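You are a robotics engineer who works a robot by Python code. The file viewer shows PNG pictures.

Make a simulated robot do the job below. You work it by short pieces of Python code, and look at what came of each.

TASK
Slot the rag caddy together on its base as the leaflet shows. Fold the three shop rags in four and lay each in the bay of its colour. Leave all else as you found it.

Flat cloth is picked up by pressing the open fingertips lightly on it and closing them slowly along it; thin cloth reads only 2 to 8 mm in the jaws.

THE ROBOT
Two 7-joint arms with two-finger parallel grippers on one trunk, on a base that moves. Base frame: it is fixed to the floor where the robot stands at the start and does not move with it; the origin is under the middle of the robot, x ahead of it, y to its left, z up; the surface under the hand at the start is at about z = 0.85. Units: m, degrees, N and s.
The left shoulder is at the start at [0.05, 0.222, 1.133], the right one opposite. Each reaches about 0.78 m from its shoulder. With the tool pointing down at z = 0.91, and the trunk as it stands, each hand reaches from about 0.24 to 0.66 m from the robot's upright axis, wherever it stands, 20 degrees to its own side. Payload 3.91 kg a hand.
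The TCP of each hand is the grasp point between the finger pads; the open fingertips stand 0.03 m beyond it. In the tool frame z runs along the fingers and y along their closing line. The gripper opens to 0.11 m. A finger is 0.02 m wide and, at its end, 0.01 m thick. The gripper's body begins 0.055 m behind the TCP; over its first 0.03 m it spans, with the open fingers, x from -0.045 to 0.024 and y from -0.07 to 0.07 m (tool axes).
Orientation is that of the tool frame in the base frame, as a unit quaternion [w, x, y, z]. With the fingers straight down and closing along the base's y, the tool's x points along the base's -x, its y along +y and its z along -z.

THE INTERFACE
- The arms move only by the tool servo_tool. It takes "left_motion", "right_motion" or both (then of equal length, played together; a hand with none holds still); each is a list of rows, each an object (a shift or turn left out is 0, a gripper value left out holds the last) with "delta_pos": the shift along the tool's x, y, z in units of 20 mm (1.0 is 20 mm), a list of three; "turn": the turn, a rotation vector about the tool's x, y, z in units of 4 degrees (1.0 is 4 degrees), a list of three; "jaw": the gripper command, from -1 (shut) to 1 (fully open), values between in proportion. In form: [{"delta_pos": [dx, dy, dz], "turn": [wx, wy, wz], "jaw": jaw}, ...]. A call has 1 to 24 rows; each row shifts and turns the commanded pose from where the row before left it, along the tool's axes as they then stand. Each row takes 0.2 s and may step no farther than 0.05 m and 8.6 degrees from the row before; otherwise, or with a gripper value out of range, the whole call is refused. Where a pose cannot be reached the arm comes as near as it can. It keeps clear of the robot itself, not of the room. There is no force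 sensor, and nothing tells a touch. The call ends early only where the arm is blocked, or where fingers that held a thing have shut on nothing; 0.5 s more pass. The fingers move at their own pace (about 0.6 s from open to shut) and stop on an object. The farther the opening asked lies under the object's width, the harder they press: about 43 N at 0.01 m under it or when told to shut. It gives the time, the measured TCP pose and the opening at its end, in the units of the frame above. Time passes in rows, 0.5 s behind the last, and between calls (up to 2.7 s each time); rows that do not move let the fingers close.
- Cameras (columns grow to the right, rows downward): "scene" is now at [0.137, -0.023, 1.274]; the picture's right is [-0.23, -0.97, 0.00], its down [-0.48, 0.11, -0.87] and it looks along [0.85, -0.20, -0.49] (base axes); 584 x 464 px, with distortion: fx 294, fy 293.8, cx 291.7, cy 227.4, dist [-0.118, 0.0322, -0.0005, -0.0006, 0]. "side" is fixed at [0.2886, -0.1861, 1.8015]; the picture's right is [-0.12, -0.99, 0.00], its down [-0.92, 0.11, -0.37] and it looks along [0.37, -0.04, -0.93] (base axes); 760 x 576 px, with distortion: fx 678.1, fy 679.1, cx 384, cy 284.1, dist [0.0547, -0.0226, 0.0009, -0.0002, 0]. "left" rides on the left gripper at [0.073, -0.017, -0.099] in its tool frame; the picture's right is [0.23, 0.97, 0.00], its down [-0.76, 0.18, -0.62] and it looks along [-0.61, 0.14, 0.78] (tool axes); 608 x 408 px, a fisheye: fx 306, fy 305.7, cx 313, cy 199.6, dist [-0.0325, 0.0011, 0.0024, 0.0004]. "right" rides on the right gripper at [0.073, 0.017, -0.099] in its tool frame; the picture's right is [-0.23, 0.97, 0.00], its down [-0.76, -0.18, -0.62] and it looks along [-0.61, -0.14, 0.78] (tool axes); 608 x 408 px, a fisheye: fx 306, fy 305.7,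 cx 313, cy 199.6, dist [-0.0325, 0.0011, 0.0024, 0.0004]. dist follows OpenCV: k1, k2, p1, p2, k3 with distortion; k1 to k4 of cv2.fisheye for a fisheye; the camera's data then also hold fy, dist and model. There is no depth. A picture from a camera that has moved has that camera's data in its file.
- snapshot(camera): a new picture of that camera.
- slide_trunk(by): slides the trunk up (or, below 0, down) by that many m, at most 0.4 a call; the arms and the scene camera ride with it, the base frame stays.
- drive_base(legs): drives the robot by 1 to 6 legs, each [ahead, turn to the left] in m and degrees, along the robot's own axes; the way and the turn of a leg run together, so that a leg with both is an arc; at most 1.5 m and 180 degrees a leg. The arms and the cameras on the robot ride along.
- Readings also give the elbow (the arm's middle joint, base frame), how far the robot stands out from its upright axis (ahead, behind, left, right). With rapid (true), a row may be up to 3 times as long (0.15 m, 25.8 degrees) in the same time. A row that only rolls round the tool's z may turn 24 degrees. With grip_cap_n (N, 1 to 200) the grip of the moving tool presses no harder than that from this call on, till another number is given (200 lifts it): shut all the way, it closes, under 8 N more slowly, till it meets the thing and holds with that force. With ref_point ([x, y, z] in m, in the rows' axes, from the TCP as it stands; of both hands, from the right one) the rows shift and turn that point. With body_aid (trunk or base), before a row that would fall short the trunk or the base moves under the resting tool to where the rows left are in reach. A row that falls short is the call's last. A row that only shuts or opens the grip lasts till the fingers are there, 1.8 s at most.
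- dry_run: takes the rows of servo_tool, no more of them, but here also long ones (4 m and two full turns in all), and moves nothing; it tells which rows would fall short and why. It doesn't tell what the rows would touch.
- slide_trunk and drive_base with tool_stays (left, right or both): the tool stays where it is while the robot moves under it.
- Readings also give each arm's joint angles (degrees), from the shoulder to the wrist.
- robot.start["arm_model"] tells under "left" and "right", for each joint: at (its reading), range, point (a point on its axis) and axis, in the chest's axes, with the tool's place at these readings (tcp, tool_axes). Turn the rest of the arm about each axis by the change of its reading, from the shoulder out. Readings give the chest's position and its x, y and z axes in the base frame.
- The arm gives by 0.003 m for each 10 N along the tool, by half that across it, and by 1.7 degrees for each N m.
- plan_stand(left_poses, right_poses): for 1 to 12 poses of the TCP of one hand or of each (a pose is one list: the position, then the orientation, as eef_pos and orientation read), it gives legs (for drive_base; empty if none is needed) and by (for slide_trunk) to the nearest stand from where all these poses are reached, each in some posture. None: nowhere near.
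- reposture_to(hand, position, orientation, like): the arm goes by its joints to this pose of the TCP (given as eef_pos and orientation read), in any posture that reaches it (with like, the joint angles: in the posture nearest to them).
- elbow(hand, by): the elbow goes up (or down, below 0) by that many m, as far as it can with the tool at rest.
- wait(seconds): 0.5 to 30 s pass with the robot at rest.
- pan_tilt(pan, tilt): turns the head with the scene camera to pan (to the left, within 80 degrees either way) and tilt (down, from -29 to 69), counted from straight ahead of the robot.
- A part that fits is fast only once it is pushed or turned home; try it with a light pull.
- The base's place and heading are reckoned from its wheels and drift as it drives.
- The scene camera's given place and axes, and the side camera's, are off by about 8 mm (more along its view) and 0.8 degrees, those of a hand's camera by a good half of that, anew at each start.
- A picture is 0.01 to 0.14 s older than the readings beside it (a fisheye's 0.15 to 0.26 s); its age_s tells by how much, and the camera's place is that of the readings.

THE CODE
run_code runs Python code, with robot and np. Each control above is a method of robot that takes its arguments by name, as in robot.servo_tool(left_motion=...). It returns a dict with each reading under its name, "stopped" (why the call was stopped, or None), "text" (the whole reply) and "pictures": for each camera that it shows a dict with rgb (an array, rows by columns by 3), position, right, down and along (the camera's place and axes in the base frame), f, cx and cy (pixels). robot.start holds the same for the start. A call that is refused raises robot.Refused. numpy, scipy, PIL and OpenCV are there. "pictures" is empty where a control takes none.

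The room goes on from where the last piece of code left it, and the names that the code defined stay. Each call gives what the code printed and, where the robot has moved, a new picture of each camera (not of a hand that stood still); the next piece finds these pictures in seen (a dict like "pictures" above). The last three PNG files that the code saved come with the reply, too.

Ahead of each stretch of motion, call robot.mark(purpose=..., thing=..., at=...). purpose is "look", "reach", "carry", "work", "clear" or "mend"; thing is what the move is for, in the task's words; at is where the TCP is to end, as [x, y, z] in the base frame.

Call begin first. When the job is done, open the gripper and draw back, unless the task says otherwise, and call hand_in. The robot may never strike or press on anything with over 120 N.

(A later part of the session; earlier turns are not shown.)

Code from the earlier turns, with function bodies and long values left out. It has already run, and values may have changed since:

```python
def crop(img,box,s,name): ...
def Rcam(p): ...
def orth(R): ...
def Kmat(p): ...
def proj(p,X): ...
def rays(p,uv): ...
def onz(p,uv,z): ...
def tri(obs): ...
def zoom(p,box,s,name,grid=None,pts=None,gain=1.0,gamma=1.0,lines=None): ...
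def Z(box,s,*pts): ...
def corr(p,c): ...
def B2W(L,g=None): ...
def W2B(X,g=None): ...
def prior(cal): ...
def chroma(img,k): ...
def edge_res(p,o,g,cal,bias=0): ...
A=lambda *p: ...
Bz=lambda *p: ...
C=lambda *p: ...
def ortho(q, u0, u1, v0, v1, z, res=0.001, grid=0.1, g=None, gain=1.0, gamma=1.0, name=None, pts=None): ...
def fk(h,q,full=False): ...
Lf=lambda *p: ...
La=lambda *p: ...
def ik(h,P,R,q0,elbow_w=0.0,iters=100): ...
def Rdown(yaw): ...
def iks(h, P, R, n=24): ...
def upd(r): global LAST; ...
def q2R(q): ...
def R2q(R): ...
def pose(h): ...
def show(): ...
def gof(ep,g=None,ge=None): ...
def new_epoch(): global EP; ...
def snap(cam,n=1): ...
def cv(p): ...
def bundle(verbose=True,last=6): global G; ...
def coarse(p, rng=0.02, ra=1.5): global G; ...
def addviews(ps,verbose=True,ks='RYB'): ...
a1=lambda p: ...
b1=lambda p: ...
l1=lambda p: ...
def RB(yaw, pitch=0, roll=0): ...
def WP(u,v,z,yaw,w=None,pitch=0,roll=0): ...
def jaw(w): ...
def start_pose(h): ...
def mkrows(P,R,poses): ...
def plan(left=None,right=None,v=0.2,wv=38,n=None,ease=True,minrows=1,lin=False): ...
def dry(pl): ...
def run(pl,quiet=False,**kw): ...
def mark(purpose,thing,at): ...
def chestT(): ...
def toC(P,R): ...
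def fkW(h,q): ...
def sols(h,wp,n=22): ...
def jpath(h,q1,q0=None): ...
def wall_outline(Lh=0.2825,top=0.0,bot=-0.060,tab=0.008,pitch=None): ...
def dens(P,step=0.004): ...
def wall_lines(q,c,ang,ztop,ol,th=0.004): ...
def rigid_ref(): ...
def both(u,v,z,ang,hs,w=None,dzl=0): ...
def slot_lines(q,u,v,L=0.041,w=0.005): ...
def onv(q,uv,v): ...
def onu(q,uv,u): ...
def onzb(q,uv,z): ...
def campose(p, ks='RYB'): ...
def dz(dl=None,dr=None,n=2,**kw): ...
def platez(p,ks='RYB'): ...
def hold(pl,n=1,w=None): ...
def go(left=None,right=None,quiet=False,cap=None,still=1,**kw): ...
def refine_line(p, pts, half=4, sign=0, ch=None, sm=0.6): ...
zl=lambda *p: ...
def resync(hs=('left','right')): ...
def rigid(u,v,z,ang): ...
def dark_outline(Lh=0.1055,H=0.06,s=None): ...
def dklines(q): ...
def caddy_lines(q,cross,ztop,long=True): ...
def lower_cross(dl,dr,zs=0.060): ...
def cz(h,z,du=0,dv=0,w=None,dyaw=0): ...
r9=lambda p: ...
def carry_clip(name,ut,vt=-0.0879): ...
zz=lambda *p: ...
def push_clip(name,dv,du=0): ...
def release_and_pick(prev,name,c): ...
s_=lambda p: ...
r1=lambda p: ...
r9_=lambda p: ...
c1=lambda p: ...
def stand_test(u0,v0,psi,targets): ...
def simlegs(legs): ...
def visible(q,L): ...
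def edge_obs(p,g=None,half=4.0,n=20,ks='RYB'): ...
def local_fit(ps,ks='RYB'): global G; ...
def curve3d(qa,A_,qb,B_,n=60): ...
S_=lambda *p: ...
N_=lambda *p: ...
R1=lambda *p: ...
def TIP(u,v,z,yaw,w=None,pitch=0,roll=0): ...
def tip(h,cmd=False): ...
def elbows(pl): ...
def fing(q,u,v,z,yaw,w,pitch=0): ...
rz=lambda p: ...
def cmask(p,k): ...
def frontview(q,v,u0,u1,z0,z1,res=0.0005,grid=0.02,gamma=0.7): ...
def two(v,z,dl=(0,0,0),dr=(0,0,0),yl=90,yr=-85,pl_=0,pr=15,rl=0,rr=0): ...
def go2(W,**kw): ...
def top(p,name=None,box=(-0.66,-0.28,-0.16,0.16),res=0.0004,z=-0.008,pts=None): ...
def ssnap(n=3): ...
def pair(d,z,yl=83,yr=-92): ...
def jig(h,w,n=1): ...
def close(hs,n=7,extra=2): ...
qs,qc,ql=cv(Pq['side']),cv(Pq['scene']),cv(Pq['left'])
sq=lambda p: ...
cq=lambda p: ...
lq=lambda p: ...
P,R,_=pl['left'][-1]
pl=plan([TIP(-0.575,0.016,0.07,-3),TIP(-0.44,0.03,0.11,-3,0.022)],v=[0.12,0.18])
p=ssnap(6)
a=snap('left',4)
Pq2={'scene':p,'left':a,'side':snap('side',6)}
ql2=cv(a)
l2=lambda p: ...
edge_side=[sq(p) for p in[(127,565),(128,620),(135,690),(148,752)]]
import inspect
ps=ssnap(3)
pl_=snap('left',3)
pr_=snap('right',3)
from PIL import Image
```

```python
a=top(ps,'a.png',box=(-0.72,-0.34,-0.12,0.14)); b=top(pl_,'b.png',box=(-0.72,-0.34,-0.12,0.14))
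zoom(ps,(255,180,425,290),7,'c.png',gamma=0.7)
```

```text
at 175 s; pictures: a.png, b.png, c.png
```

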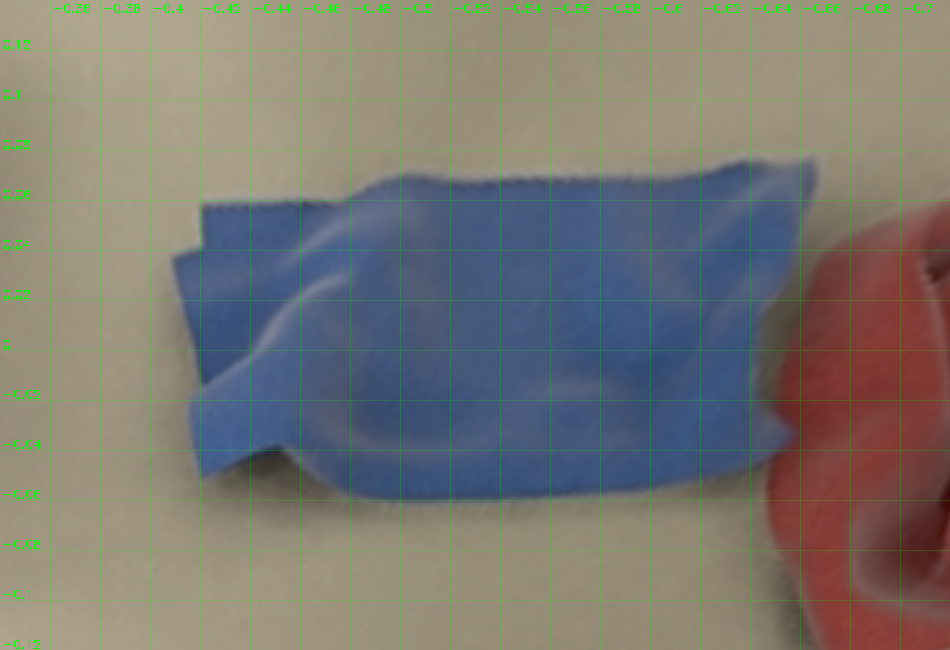

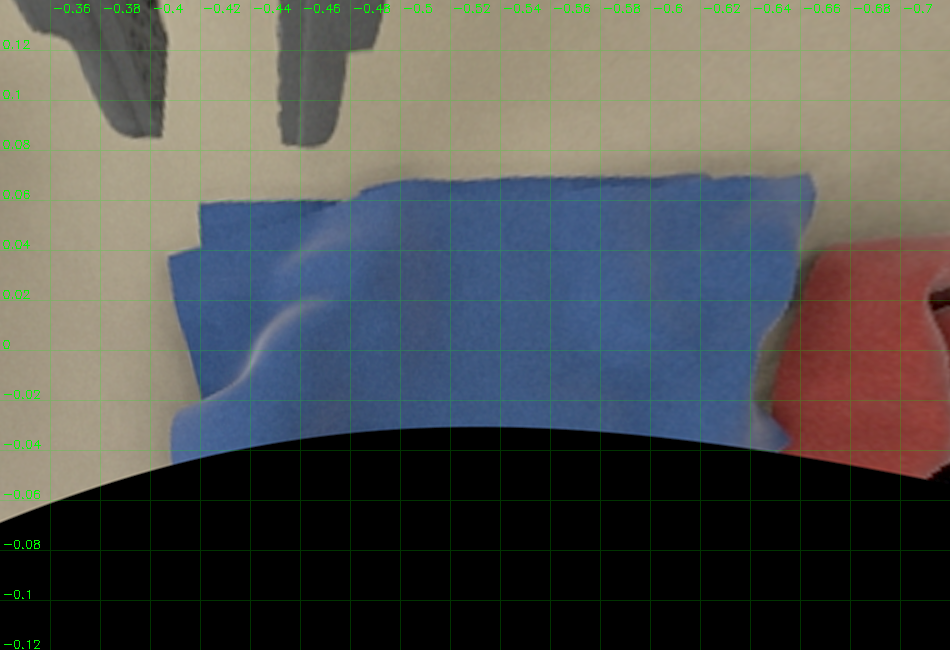

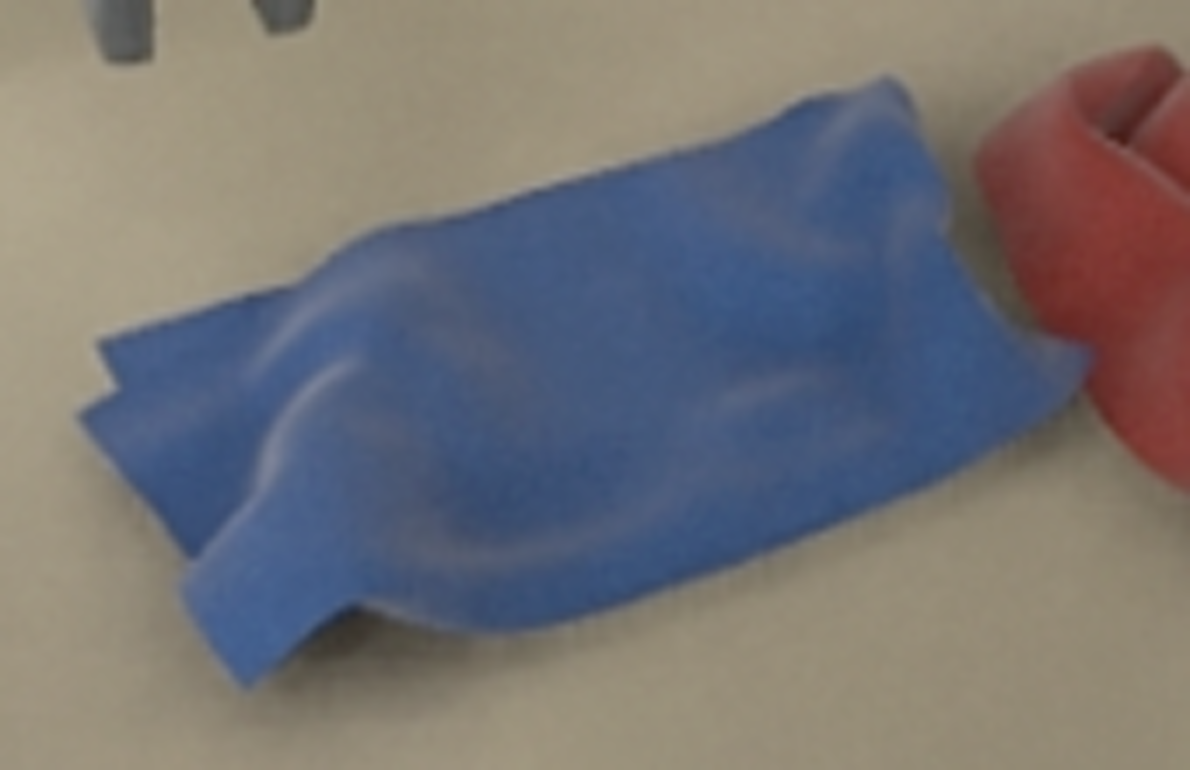

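```python
mark('reach','blue rag',[-0.4055,0.026,0.02])
pl=hold(plan(left=[TIP(-0.412,0.027,0.045,-3,0.0),TIP(-0.4055,0.026,-0.002,-3,0.0)],v=[0.2,0.12]),2)
r=dry(pl)
if 'short' not in r['text']:
    run(pl)
    p=snap('left',2); q=cv(p)
    zoom(p,(200,60,440,260),5,'a.png',gamma=0.7,lines=fing(q,-0.4055,0.026,-0.0105,-3,0.0))
    top(p,'b.png',box=(-0.52,-0.34,-0.08,0.10),res=0.0002,z=-0.010)
```

```text
7 rows; every row is in reach
left B [-0.4044  0.0251  0.0278] err mm [ 1.1 -0.9 -0.2] rot(tool) [0.02 0.11 0.24] w 0.0 q [97, 21, -109, 100, -86, 73, -86] t 176.1
at 176 s; pictures: scene, left, side, a.png, b.png
```

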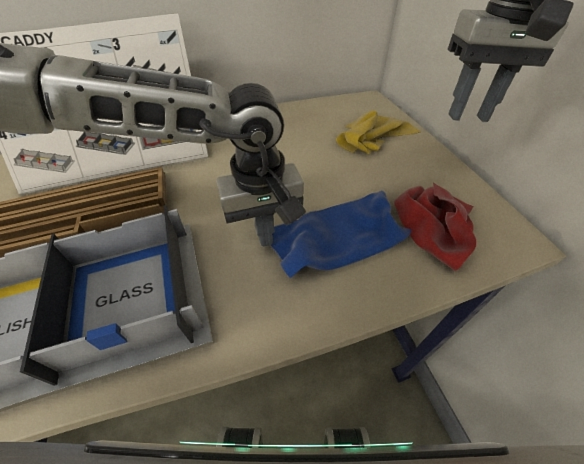

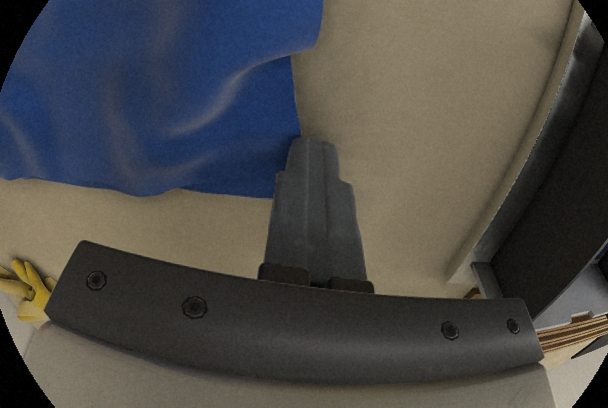

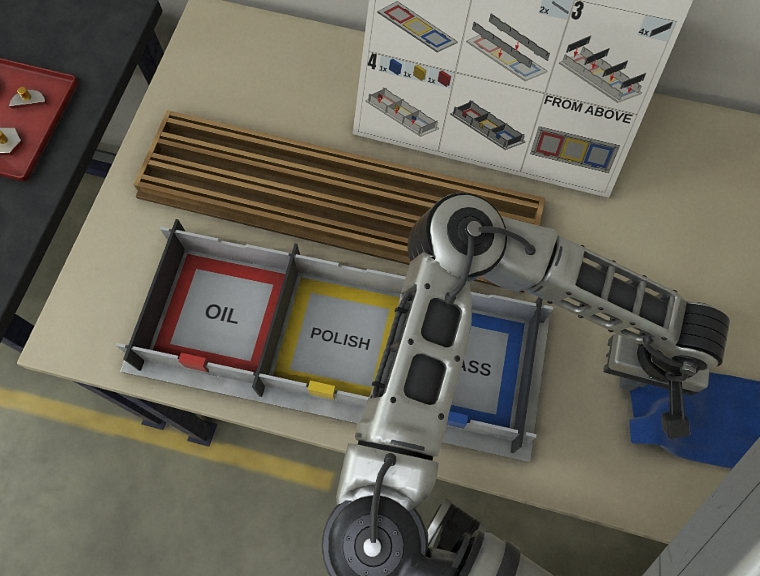

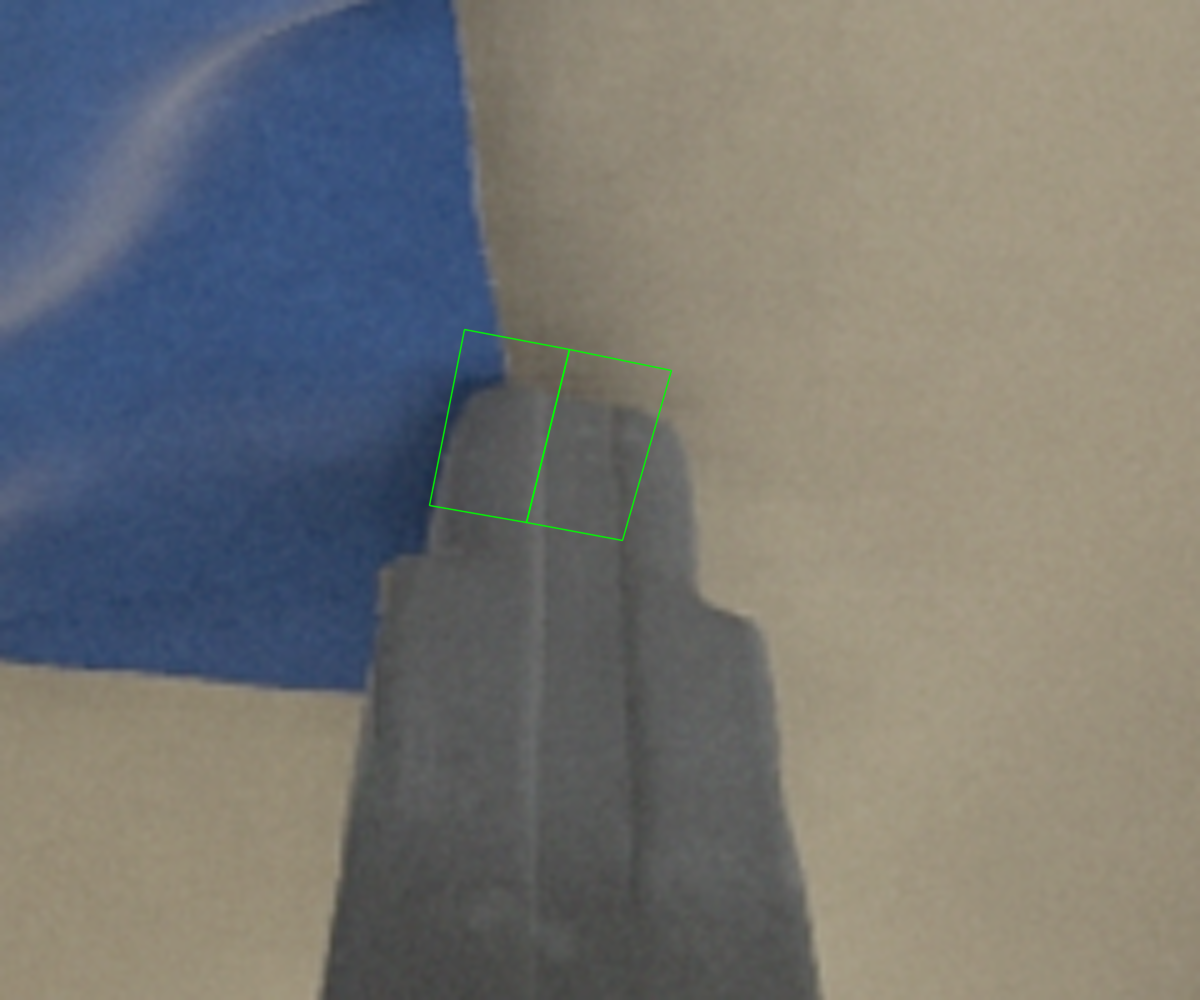

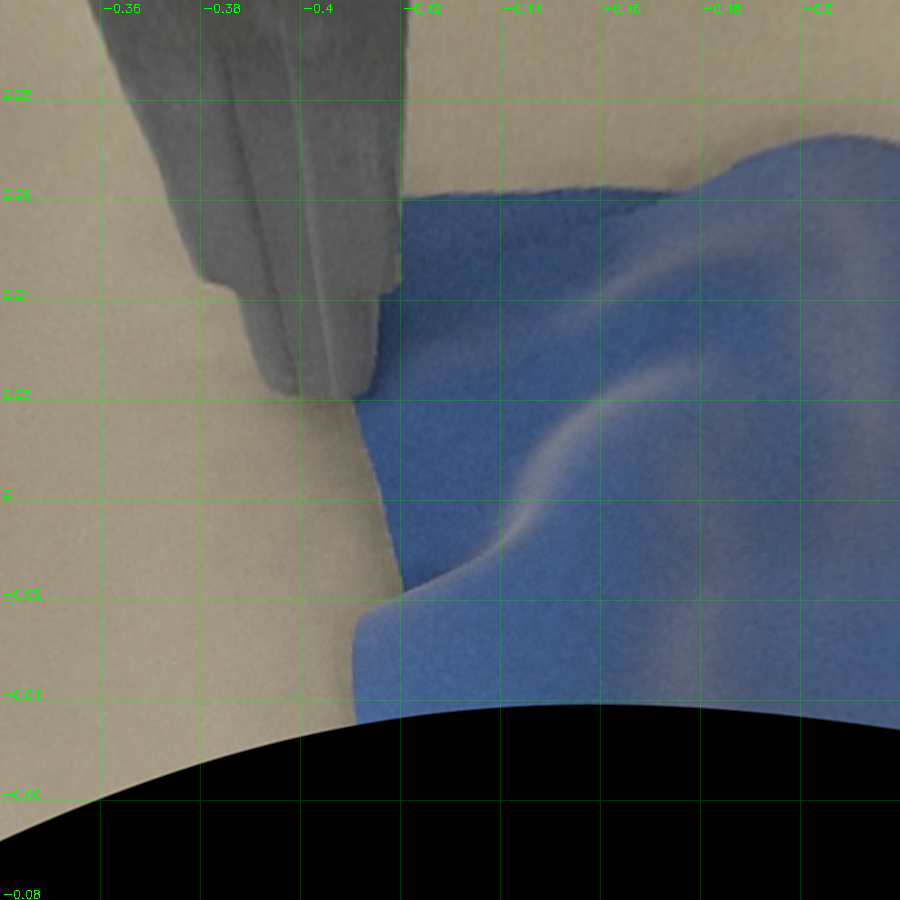

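```python
mark('work','blue rag',[-0.406,0.054,0.019])
go(left=[TIP(-0.4078,0.028,-0.0115,-3,0.0)],v=0.05,still=1)
print(tip('left'))
go(left=[TIP(-0.4068,0.054,-0.0115,-3,0.0)],v=0.04,still=1)
p=snap('left',2); ps=ssnap(2)
top(p,'b.png',box=(-0.56,-0.34,-0.08,0.10),res=0.00025,z=-0.010)
zoom(ps,(255,180,425,290),7,'c.png',gamma=0.7)
```

```text
left B [-0.4069  0.0278  0.0194] err mm [ 0.9 -0.2  0.9] rot(tool) [0.02 0.11 0.24] w 0.0 q [96, 20, -109, 98, -86, 72, -86] t 176.7
  chest tilt 0.0003 0.0
[-0.40695568  0.02773343 -0.0106455 ]
left B [-0.4061  0.053   0.0193] err mm [ 0.7 -1.   0.8] rot(tool) [0.13 0.09 0.24] w 0.0 q [96, 21, -109, 93, -85, 73, -92] t 178.0
  chest tilt 0.0002 0.0
at 178 s; pictures: scene, left, side, b.png, c.png
```

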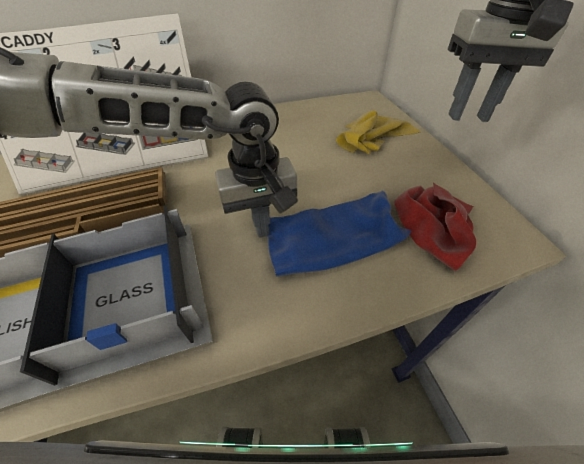

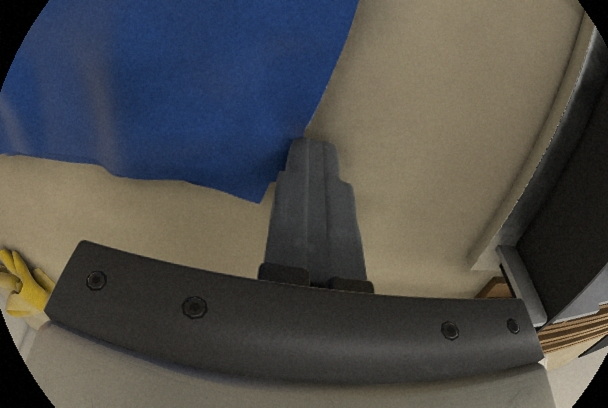

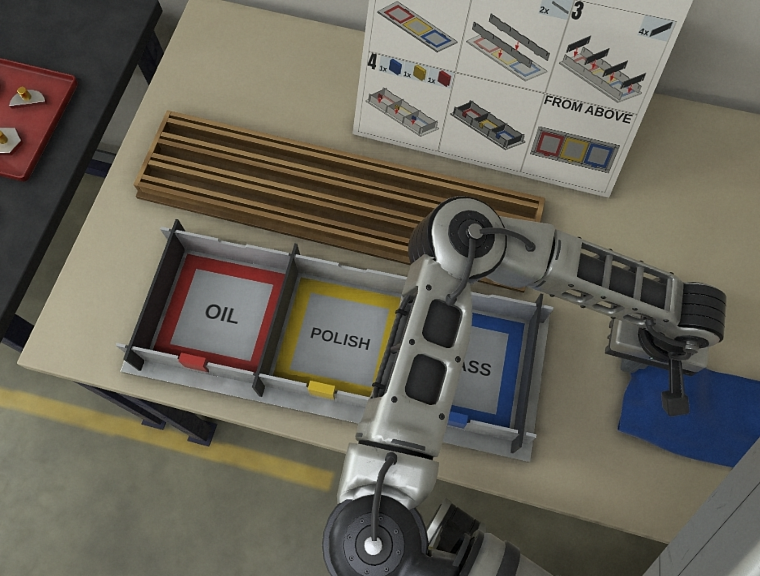

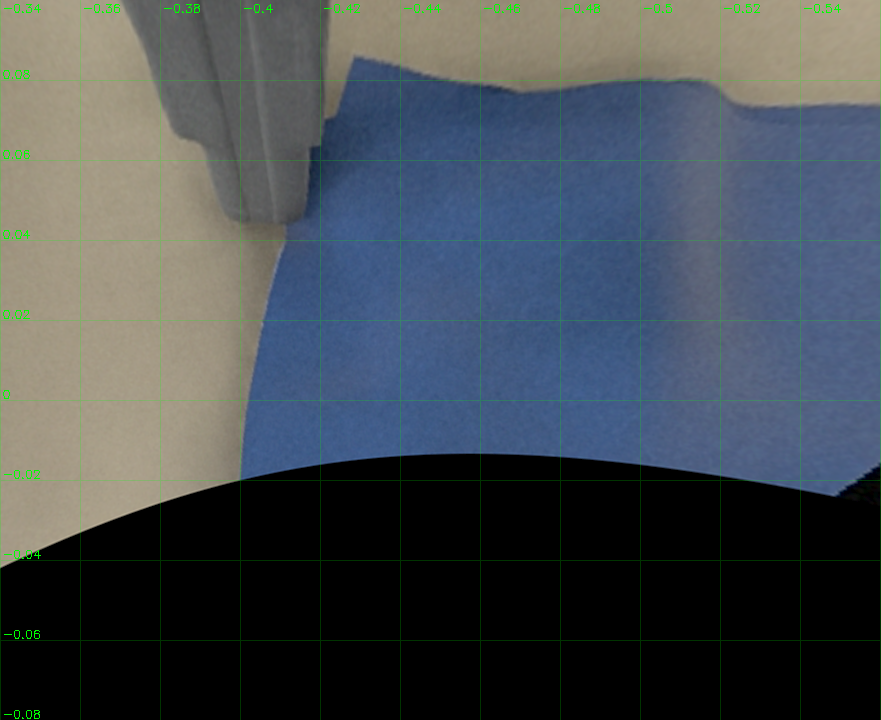

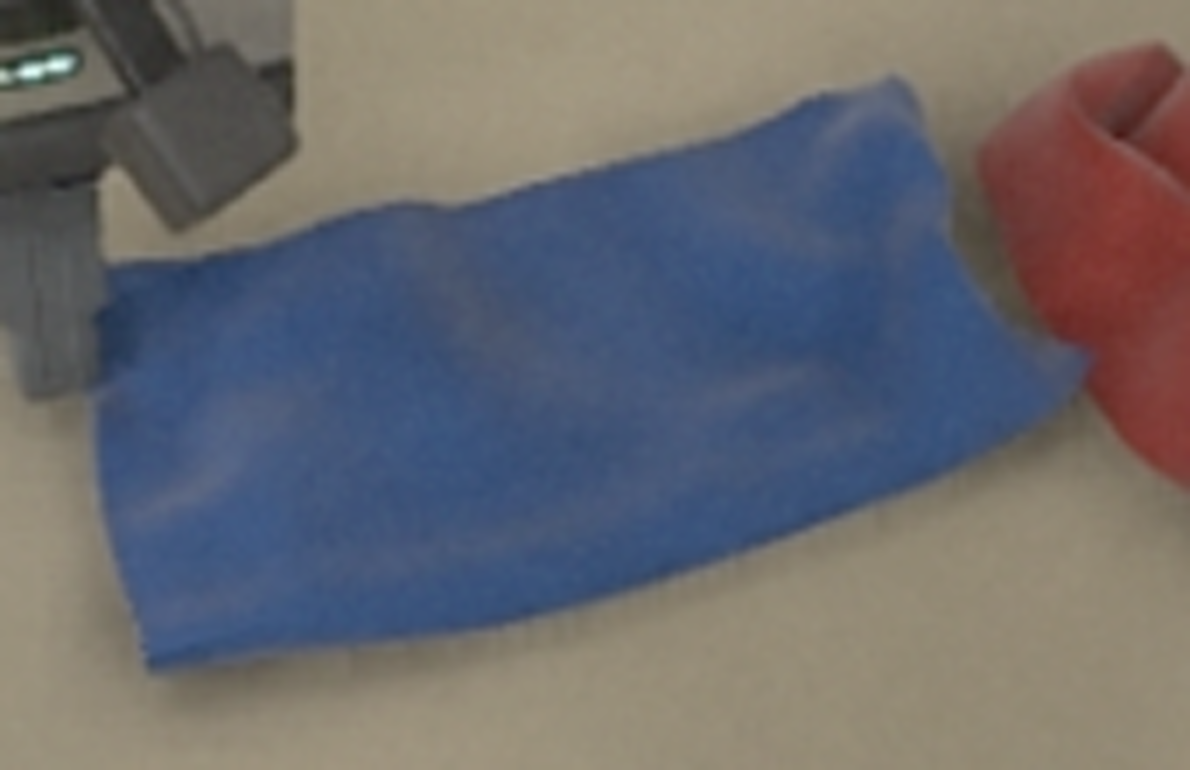

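```python
mark('reach','blue rag',[-0.425,0.01,0.07])
W=[(TIP(-0.40,0.052,0.03,-3,0.0),TIP(-0.69,0.0,0.17,-18,0.035)),
   (TIP(-0.33,0.04,0.11,0,0.035),TIP(-0.58,0.005,0.125,-12,0.035)),
   (TIP(-0.22,0.03,0.13,0,0.035),TIP(-0.428,0.012,0.04,-8,0.035))]
go2(W,v=0.25,still=2)
p=snap('right',2); ps=ssnap(2)
top(p,'b.png',box=(-0.70,-0.34,-0.10,0.12),res=0.0004,z=-0.008)
top(ps,'a.png',box=(-0.70,-0.34,-0.10,0.12),res=0.0004,z=-0.008)
```

```text
right elbow min u -0.782 10 / 10
10 rows; every row is in reach
left B [-0.2199  0.0302  0.1605] err mm [0.1 0.2 0.5] rot(tool) [-0.08  0.24 -0.27] w 0.0351 q [116, 59, -103, 123, -73, 91, -97] t 180.3
right B [-0.4267  0.0132  0.0696] err mm [ 1.3  1.2 -0.4] rot(tool) [-0.14 -0.08 -0.06] w 0.0348 q [94, 11, -97, 92, -86, 84, -112] t 180.3
at 180 s; pictures: scene, right, left, side, b.png, a.png
```

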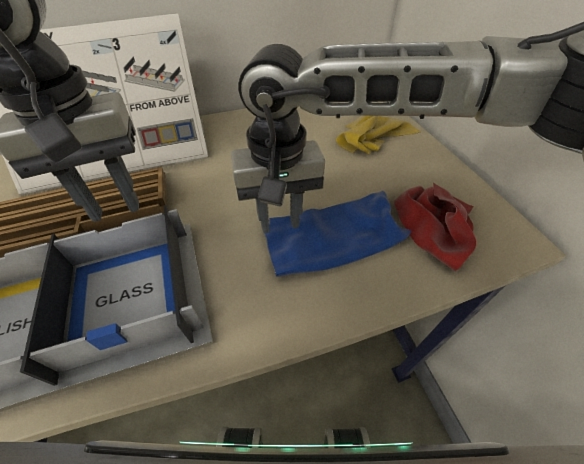

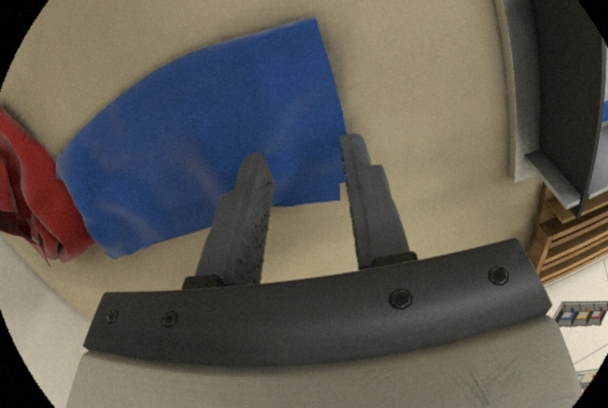

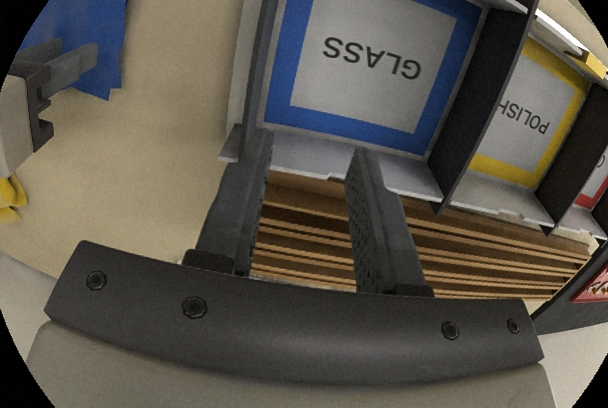

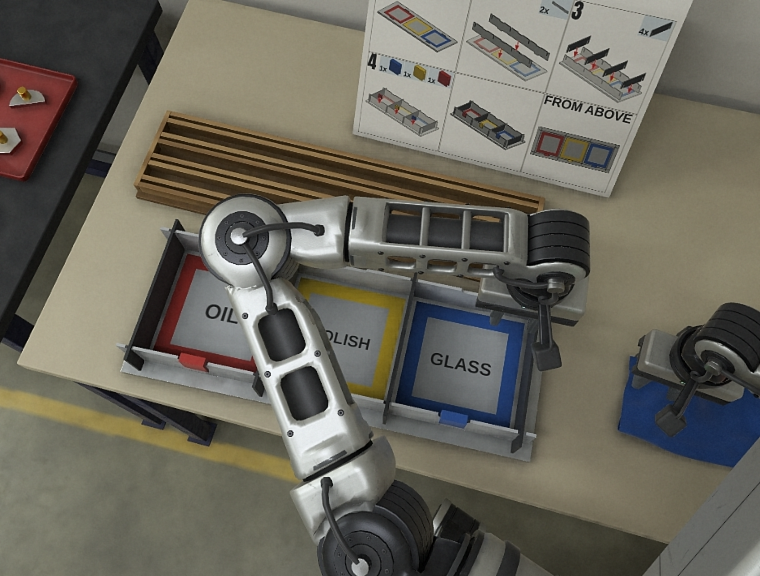

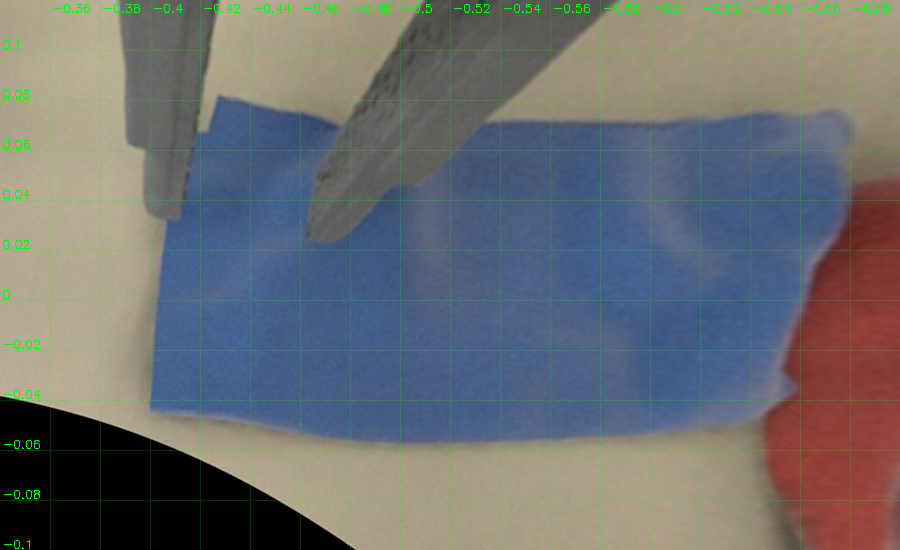

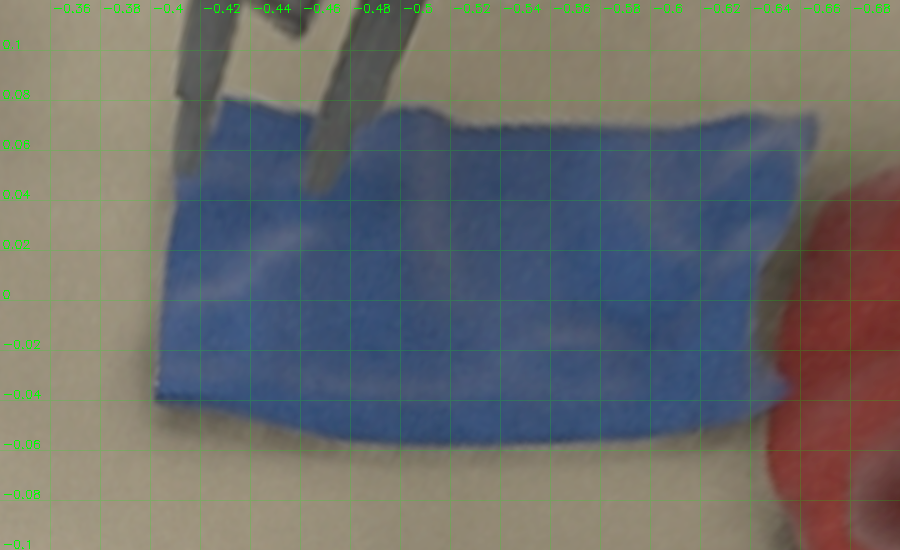

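```python
print(RB(0,0,30)[:,2], B2W([1,0,0])[0]-B2W([0,0,0])[0])
mark('reach','blue rag',[-0.4325,0.013,0.02])
go(right=[TIP(-0.4335,0.012,0.005,-8,0.035),TIP(-0.4335,0.012,-0.0108,-8,0.035)],v=[0.12,0.05],still=1)
print(tip('right'))
```

```text
[-0.16295249 -0.47270127 -0.8660254 ] [0.32590498 0.94540253 0.        ]
right B [-0.4325  0.0128  0.02  ] err mm [1.  0.8 0.8] rot(tool) [-0.14 -0.08 -0.06] w 0.0348 q [89, 11, -100, 91, -91, 79, -112] t 181.4
  chest tilt 0.0004 0.0001
[-0.43246103  0.01286523 -0.01004544]
at 181 s; pictures: scene, right, side
```

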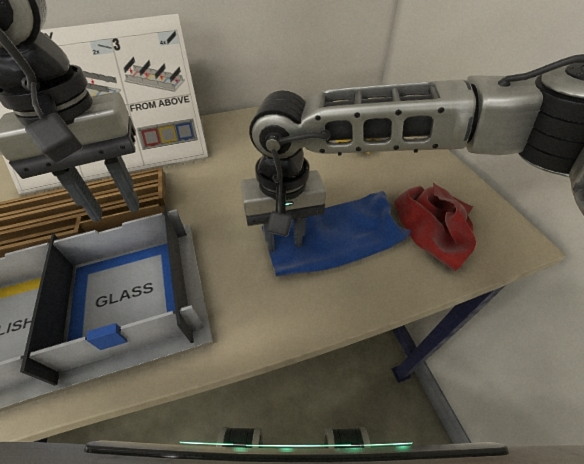

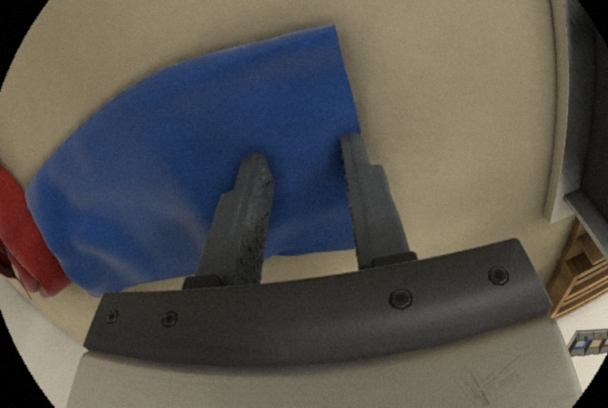

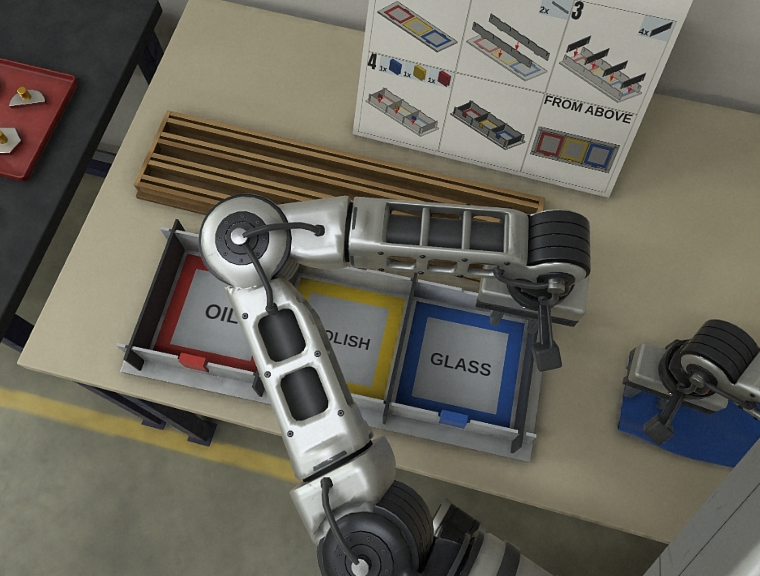

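```python
close(['right'],n=3,extra=1)
p=snap('right',2); ps=ssnap(2)
zoom(p,(150,0,450,280),4,'b.png',gamma=0.7)
zoom(ps,(245,170,425,290),6,'c.png',gamma=0.7)
top(ps,'a.png',box=(-0.70,-0.34,-0.10,0.12),res=0.0004,z=-0.008)
```

```text
right B [-0.4323  0.0126  0.0203] err mm [1.2 0.6 1.1] rot(tool) [-0.41 -0.25 -0.06] w 0.0027 q [89, 11, -100, 92, -91, 79, -112] t 183.3
[('right', [-0.4321, 0.0128, -0.0097])] took 1.9
at 183 s; pictures: scene, right, side, b.png, c.png, a.png
```

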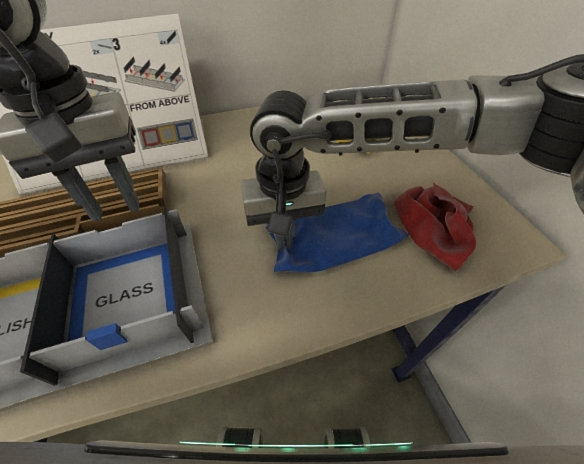

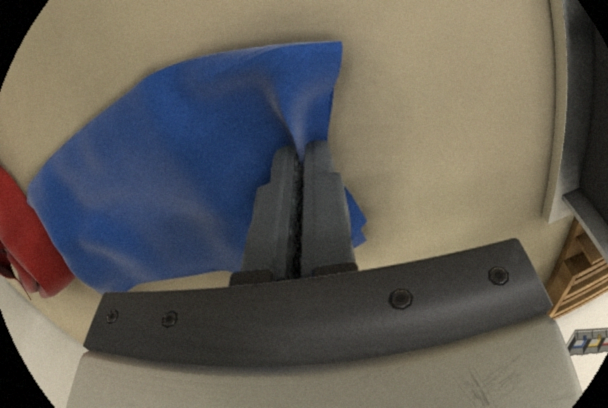

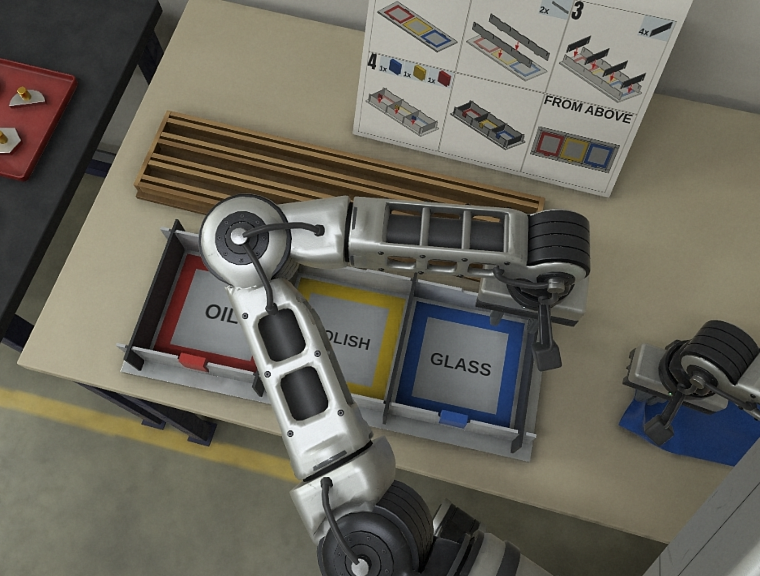

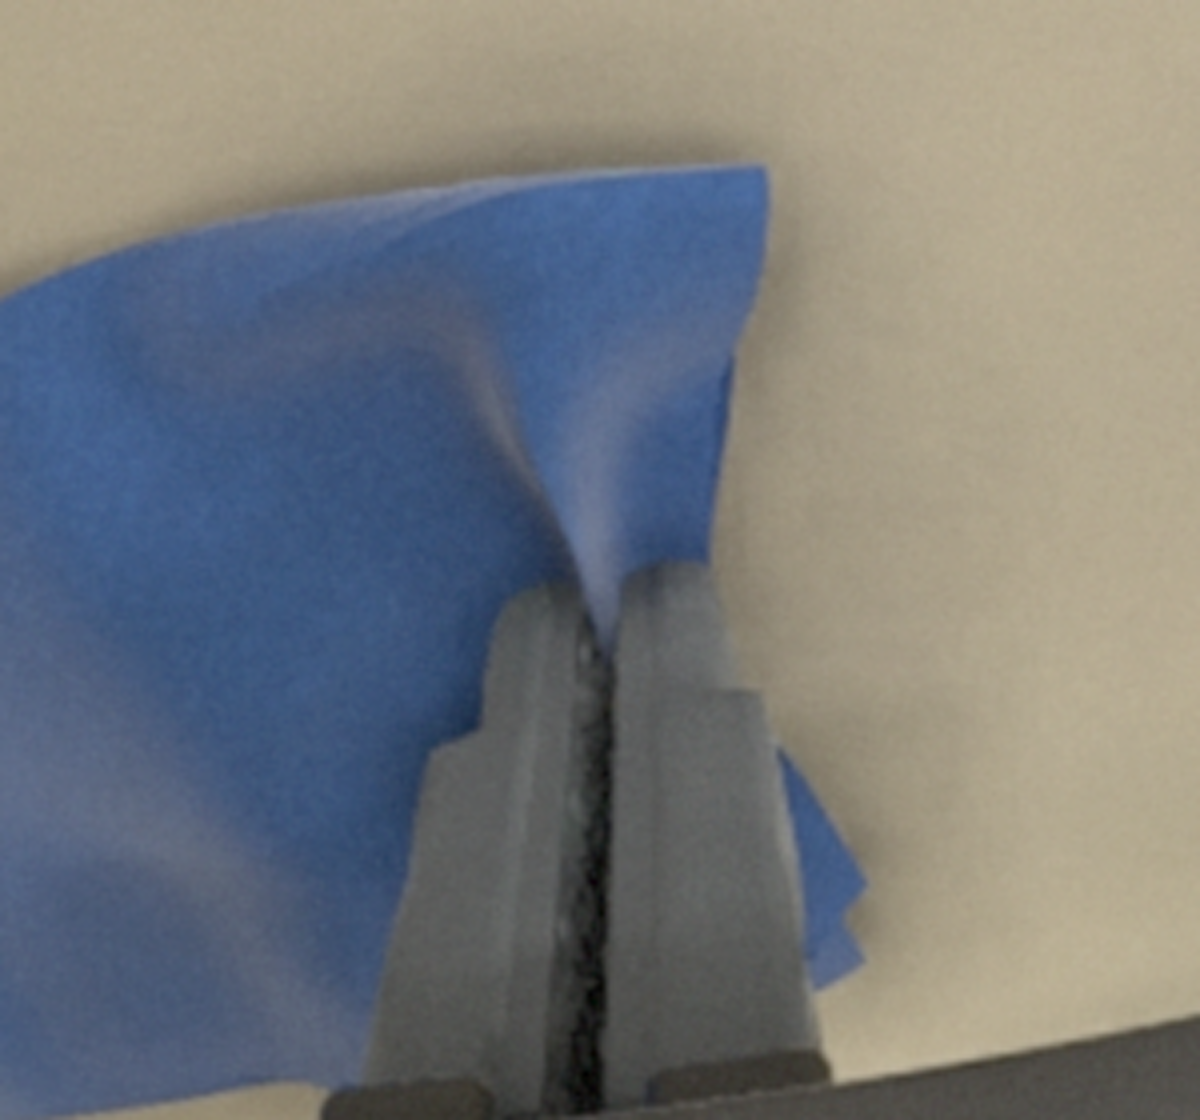

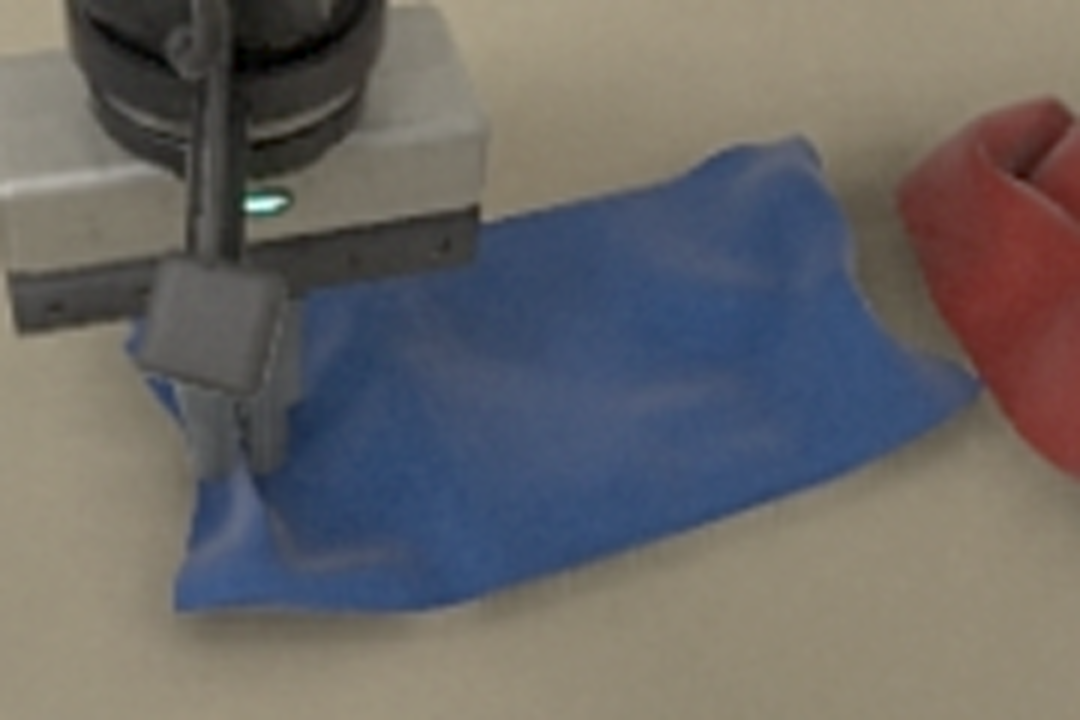

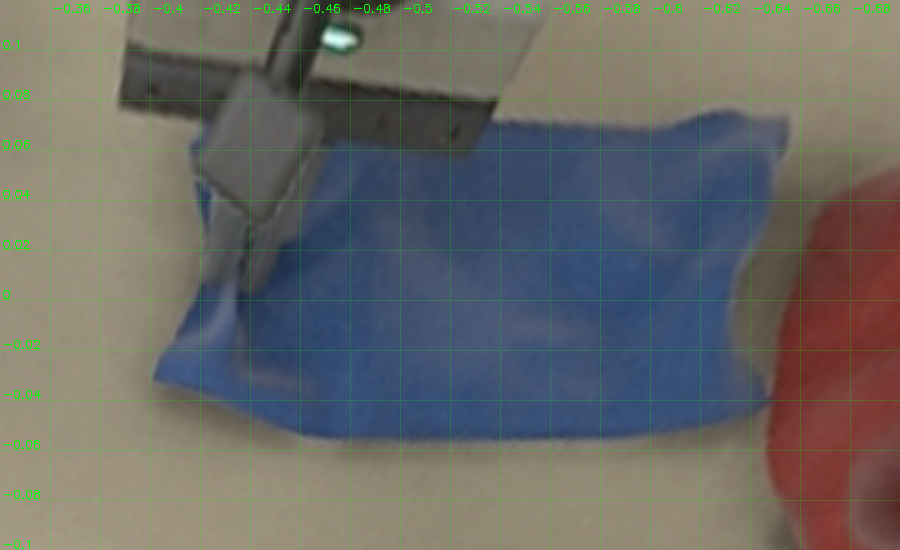

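```python
mark('work','blue rag',[-0.60,0.012,0.05])
Wp=[TIP(-0.441,0.012,0.016,-8,None,0,-3),TIP(-0.468,0.012,0.050,-7,None,0,-10),TIP(-0.508,0.012,0.070,-5,None,0,-18),TIP(-0.548,0.012,0.060,-3,None,0,-25)]
pl=hold(plan(right=Wp,v=0.11),2);elbows(pl);r=dry(pl)
if 'short' not in r['text']:
    run(pl)
    p=snap('right',2); ps=ssnap(2)
    zoom(p,(60,0,500,300),3,'b.png',gamma=0.7)
    zoom(ps,(255,150,435,290),6,'c.png',gamma=0.7)
    top(ps,'a.png',box=(-0.70,-0.34,-0.10,0.12),res=0.0004,z=-0.008)
```

```text
right elbow min u -0.776 11 / 11
11 rows; every row is in reach
right B [-0.5596  0.0115  0.0866] err mm [ 1.1  0.1 -0.6] rot(tool) [-0.02 -0.5   0.3 ] w 0.0024 q [85, 40, -85, 93, -73, 77, -146] t 185.5
at 186 s; pictures: scene, right, side, b.png, c.png, a.png
```

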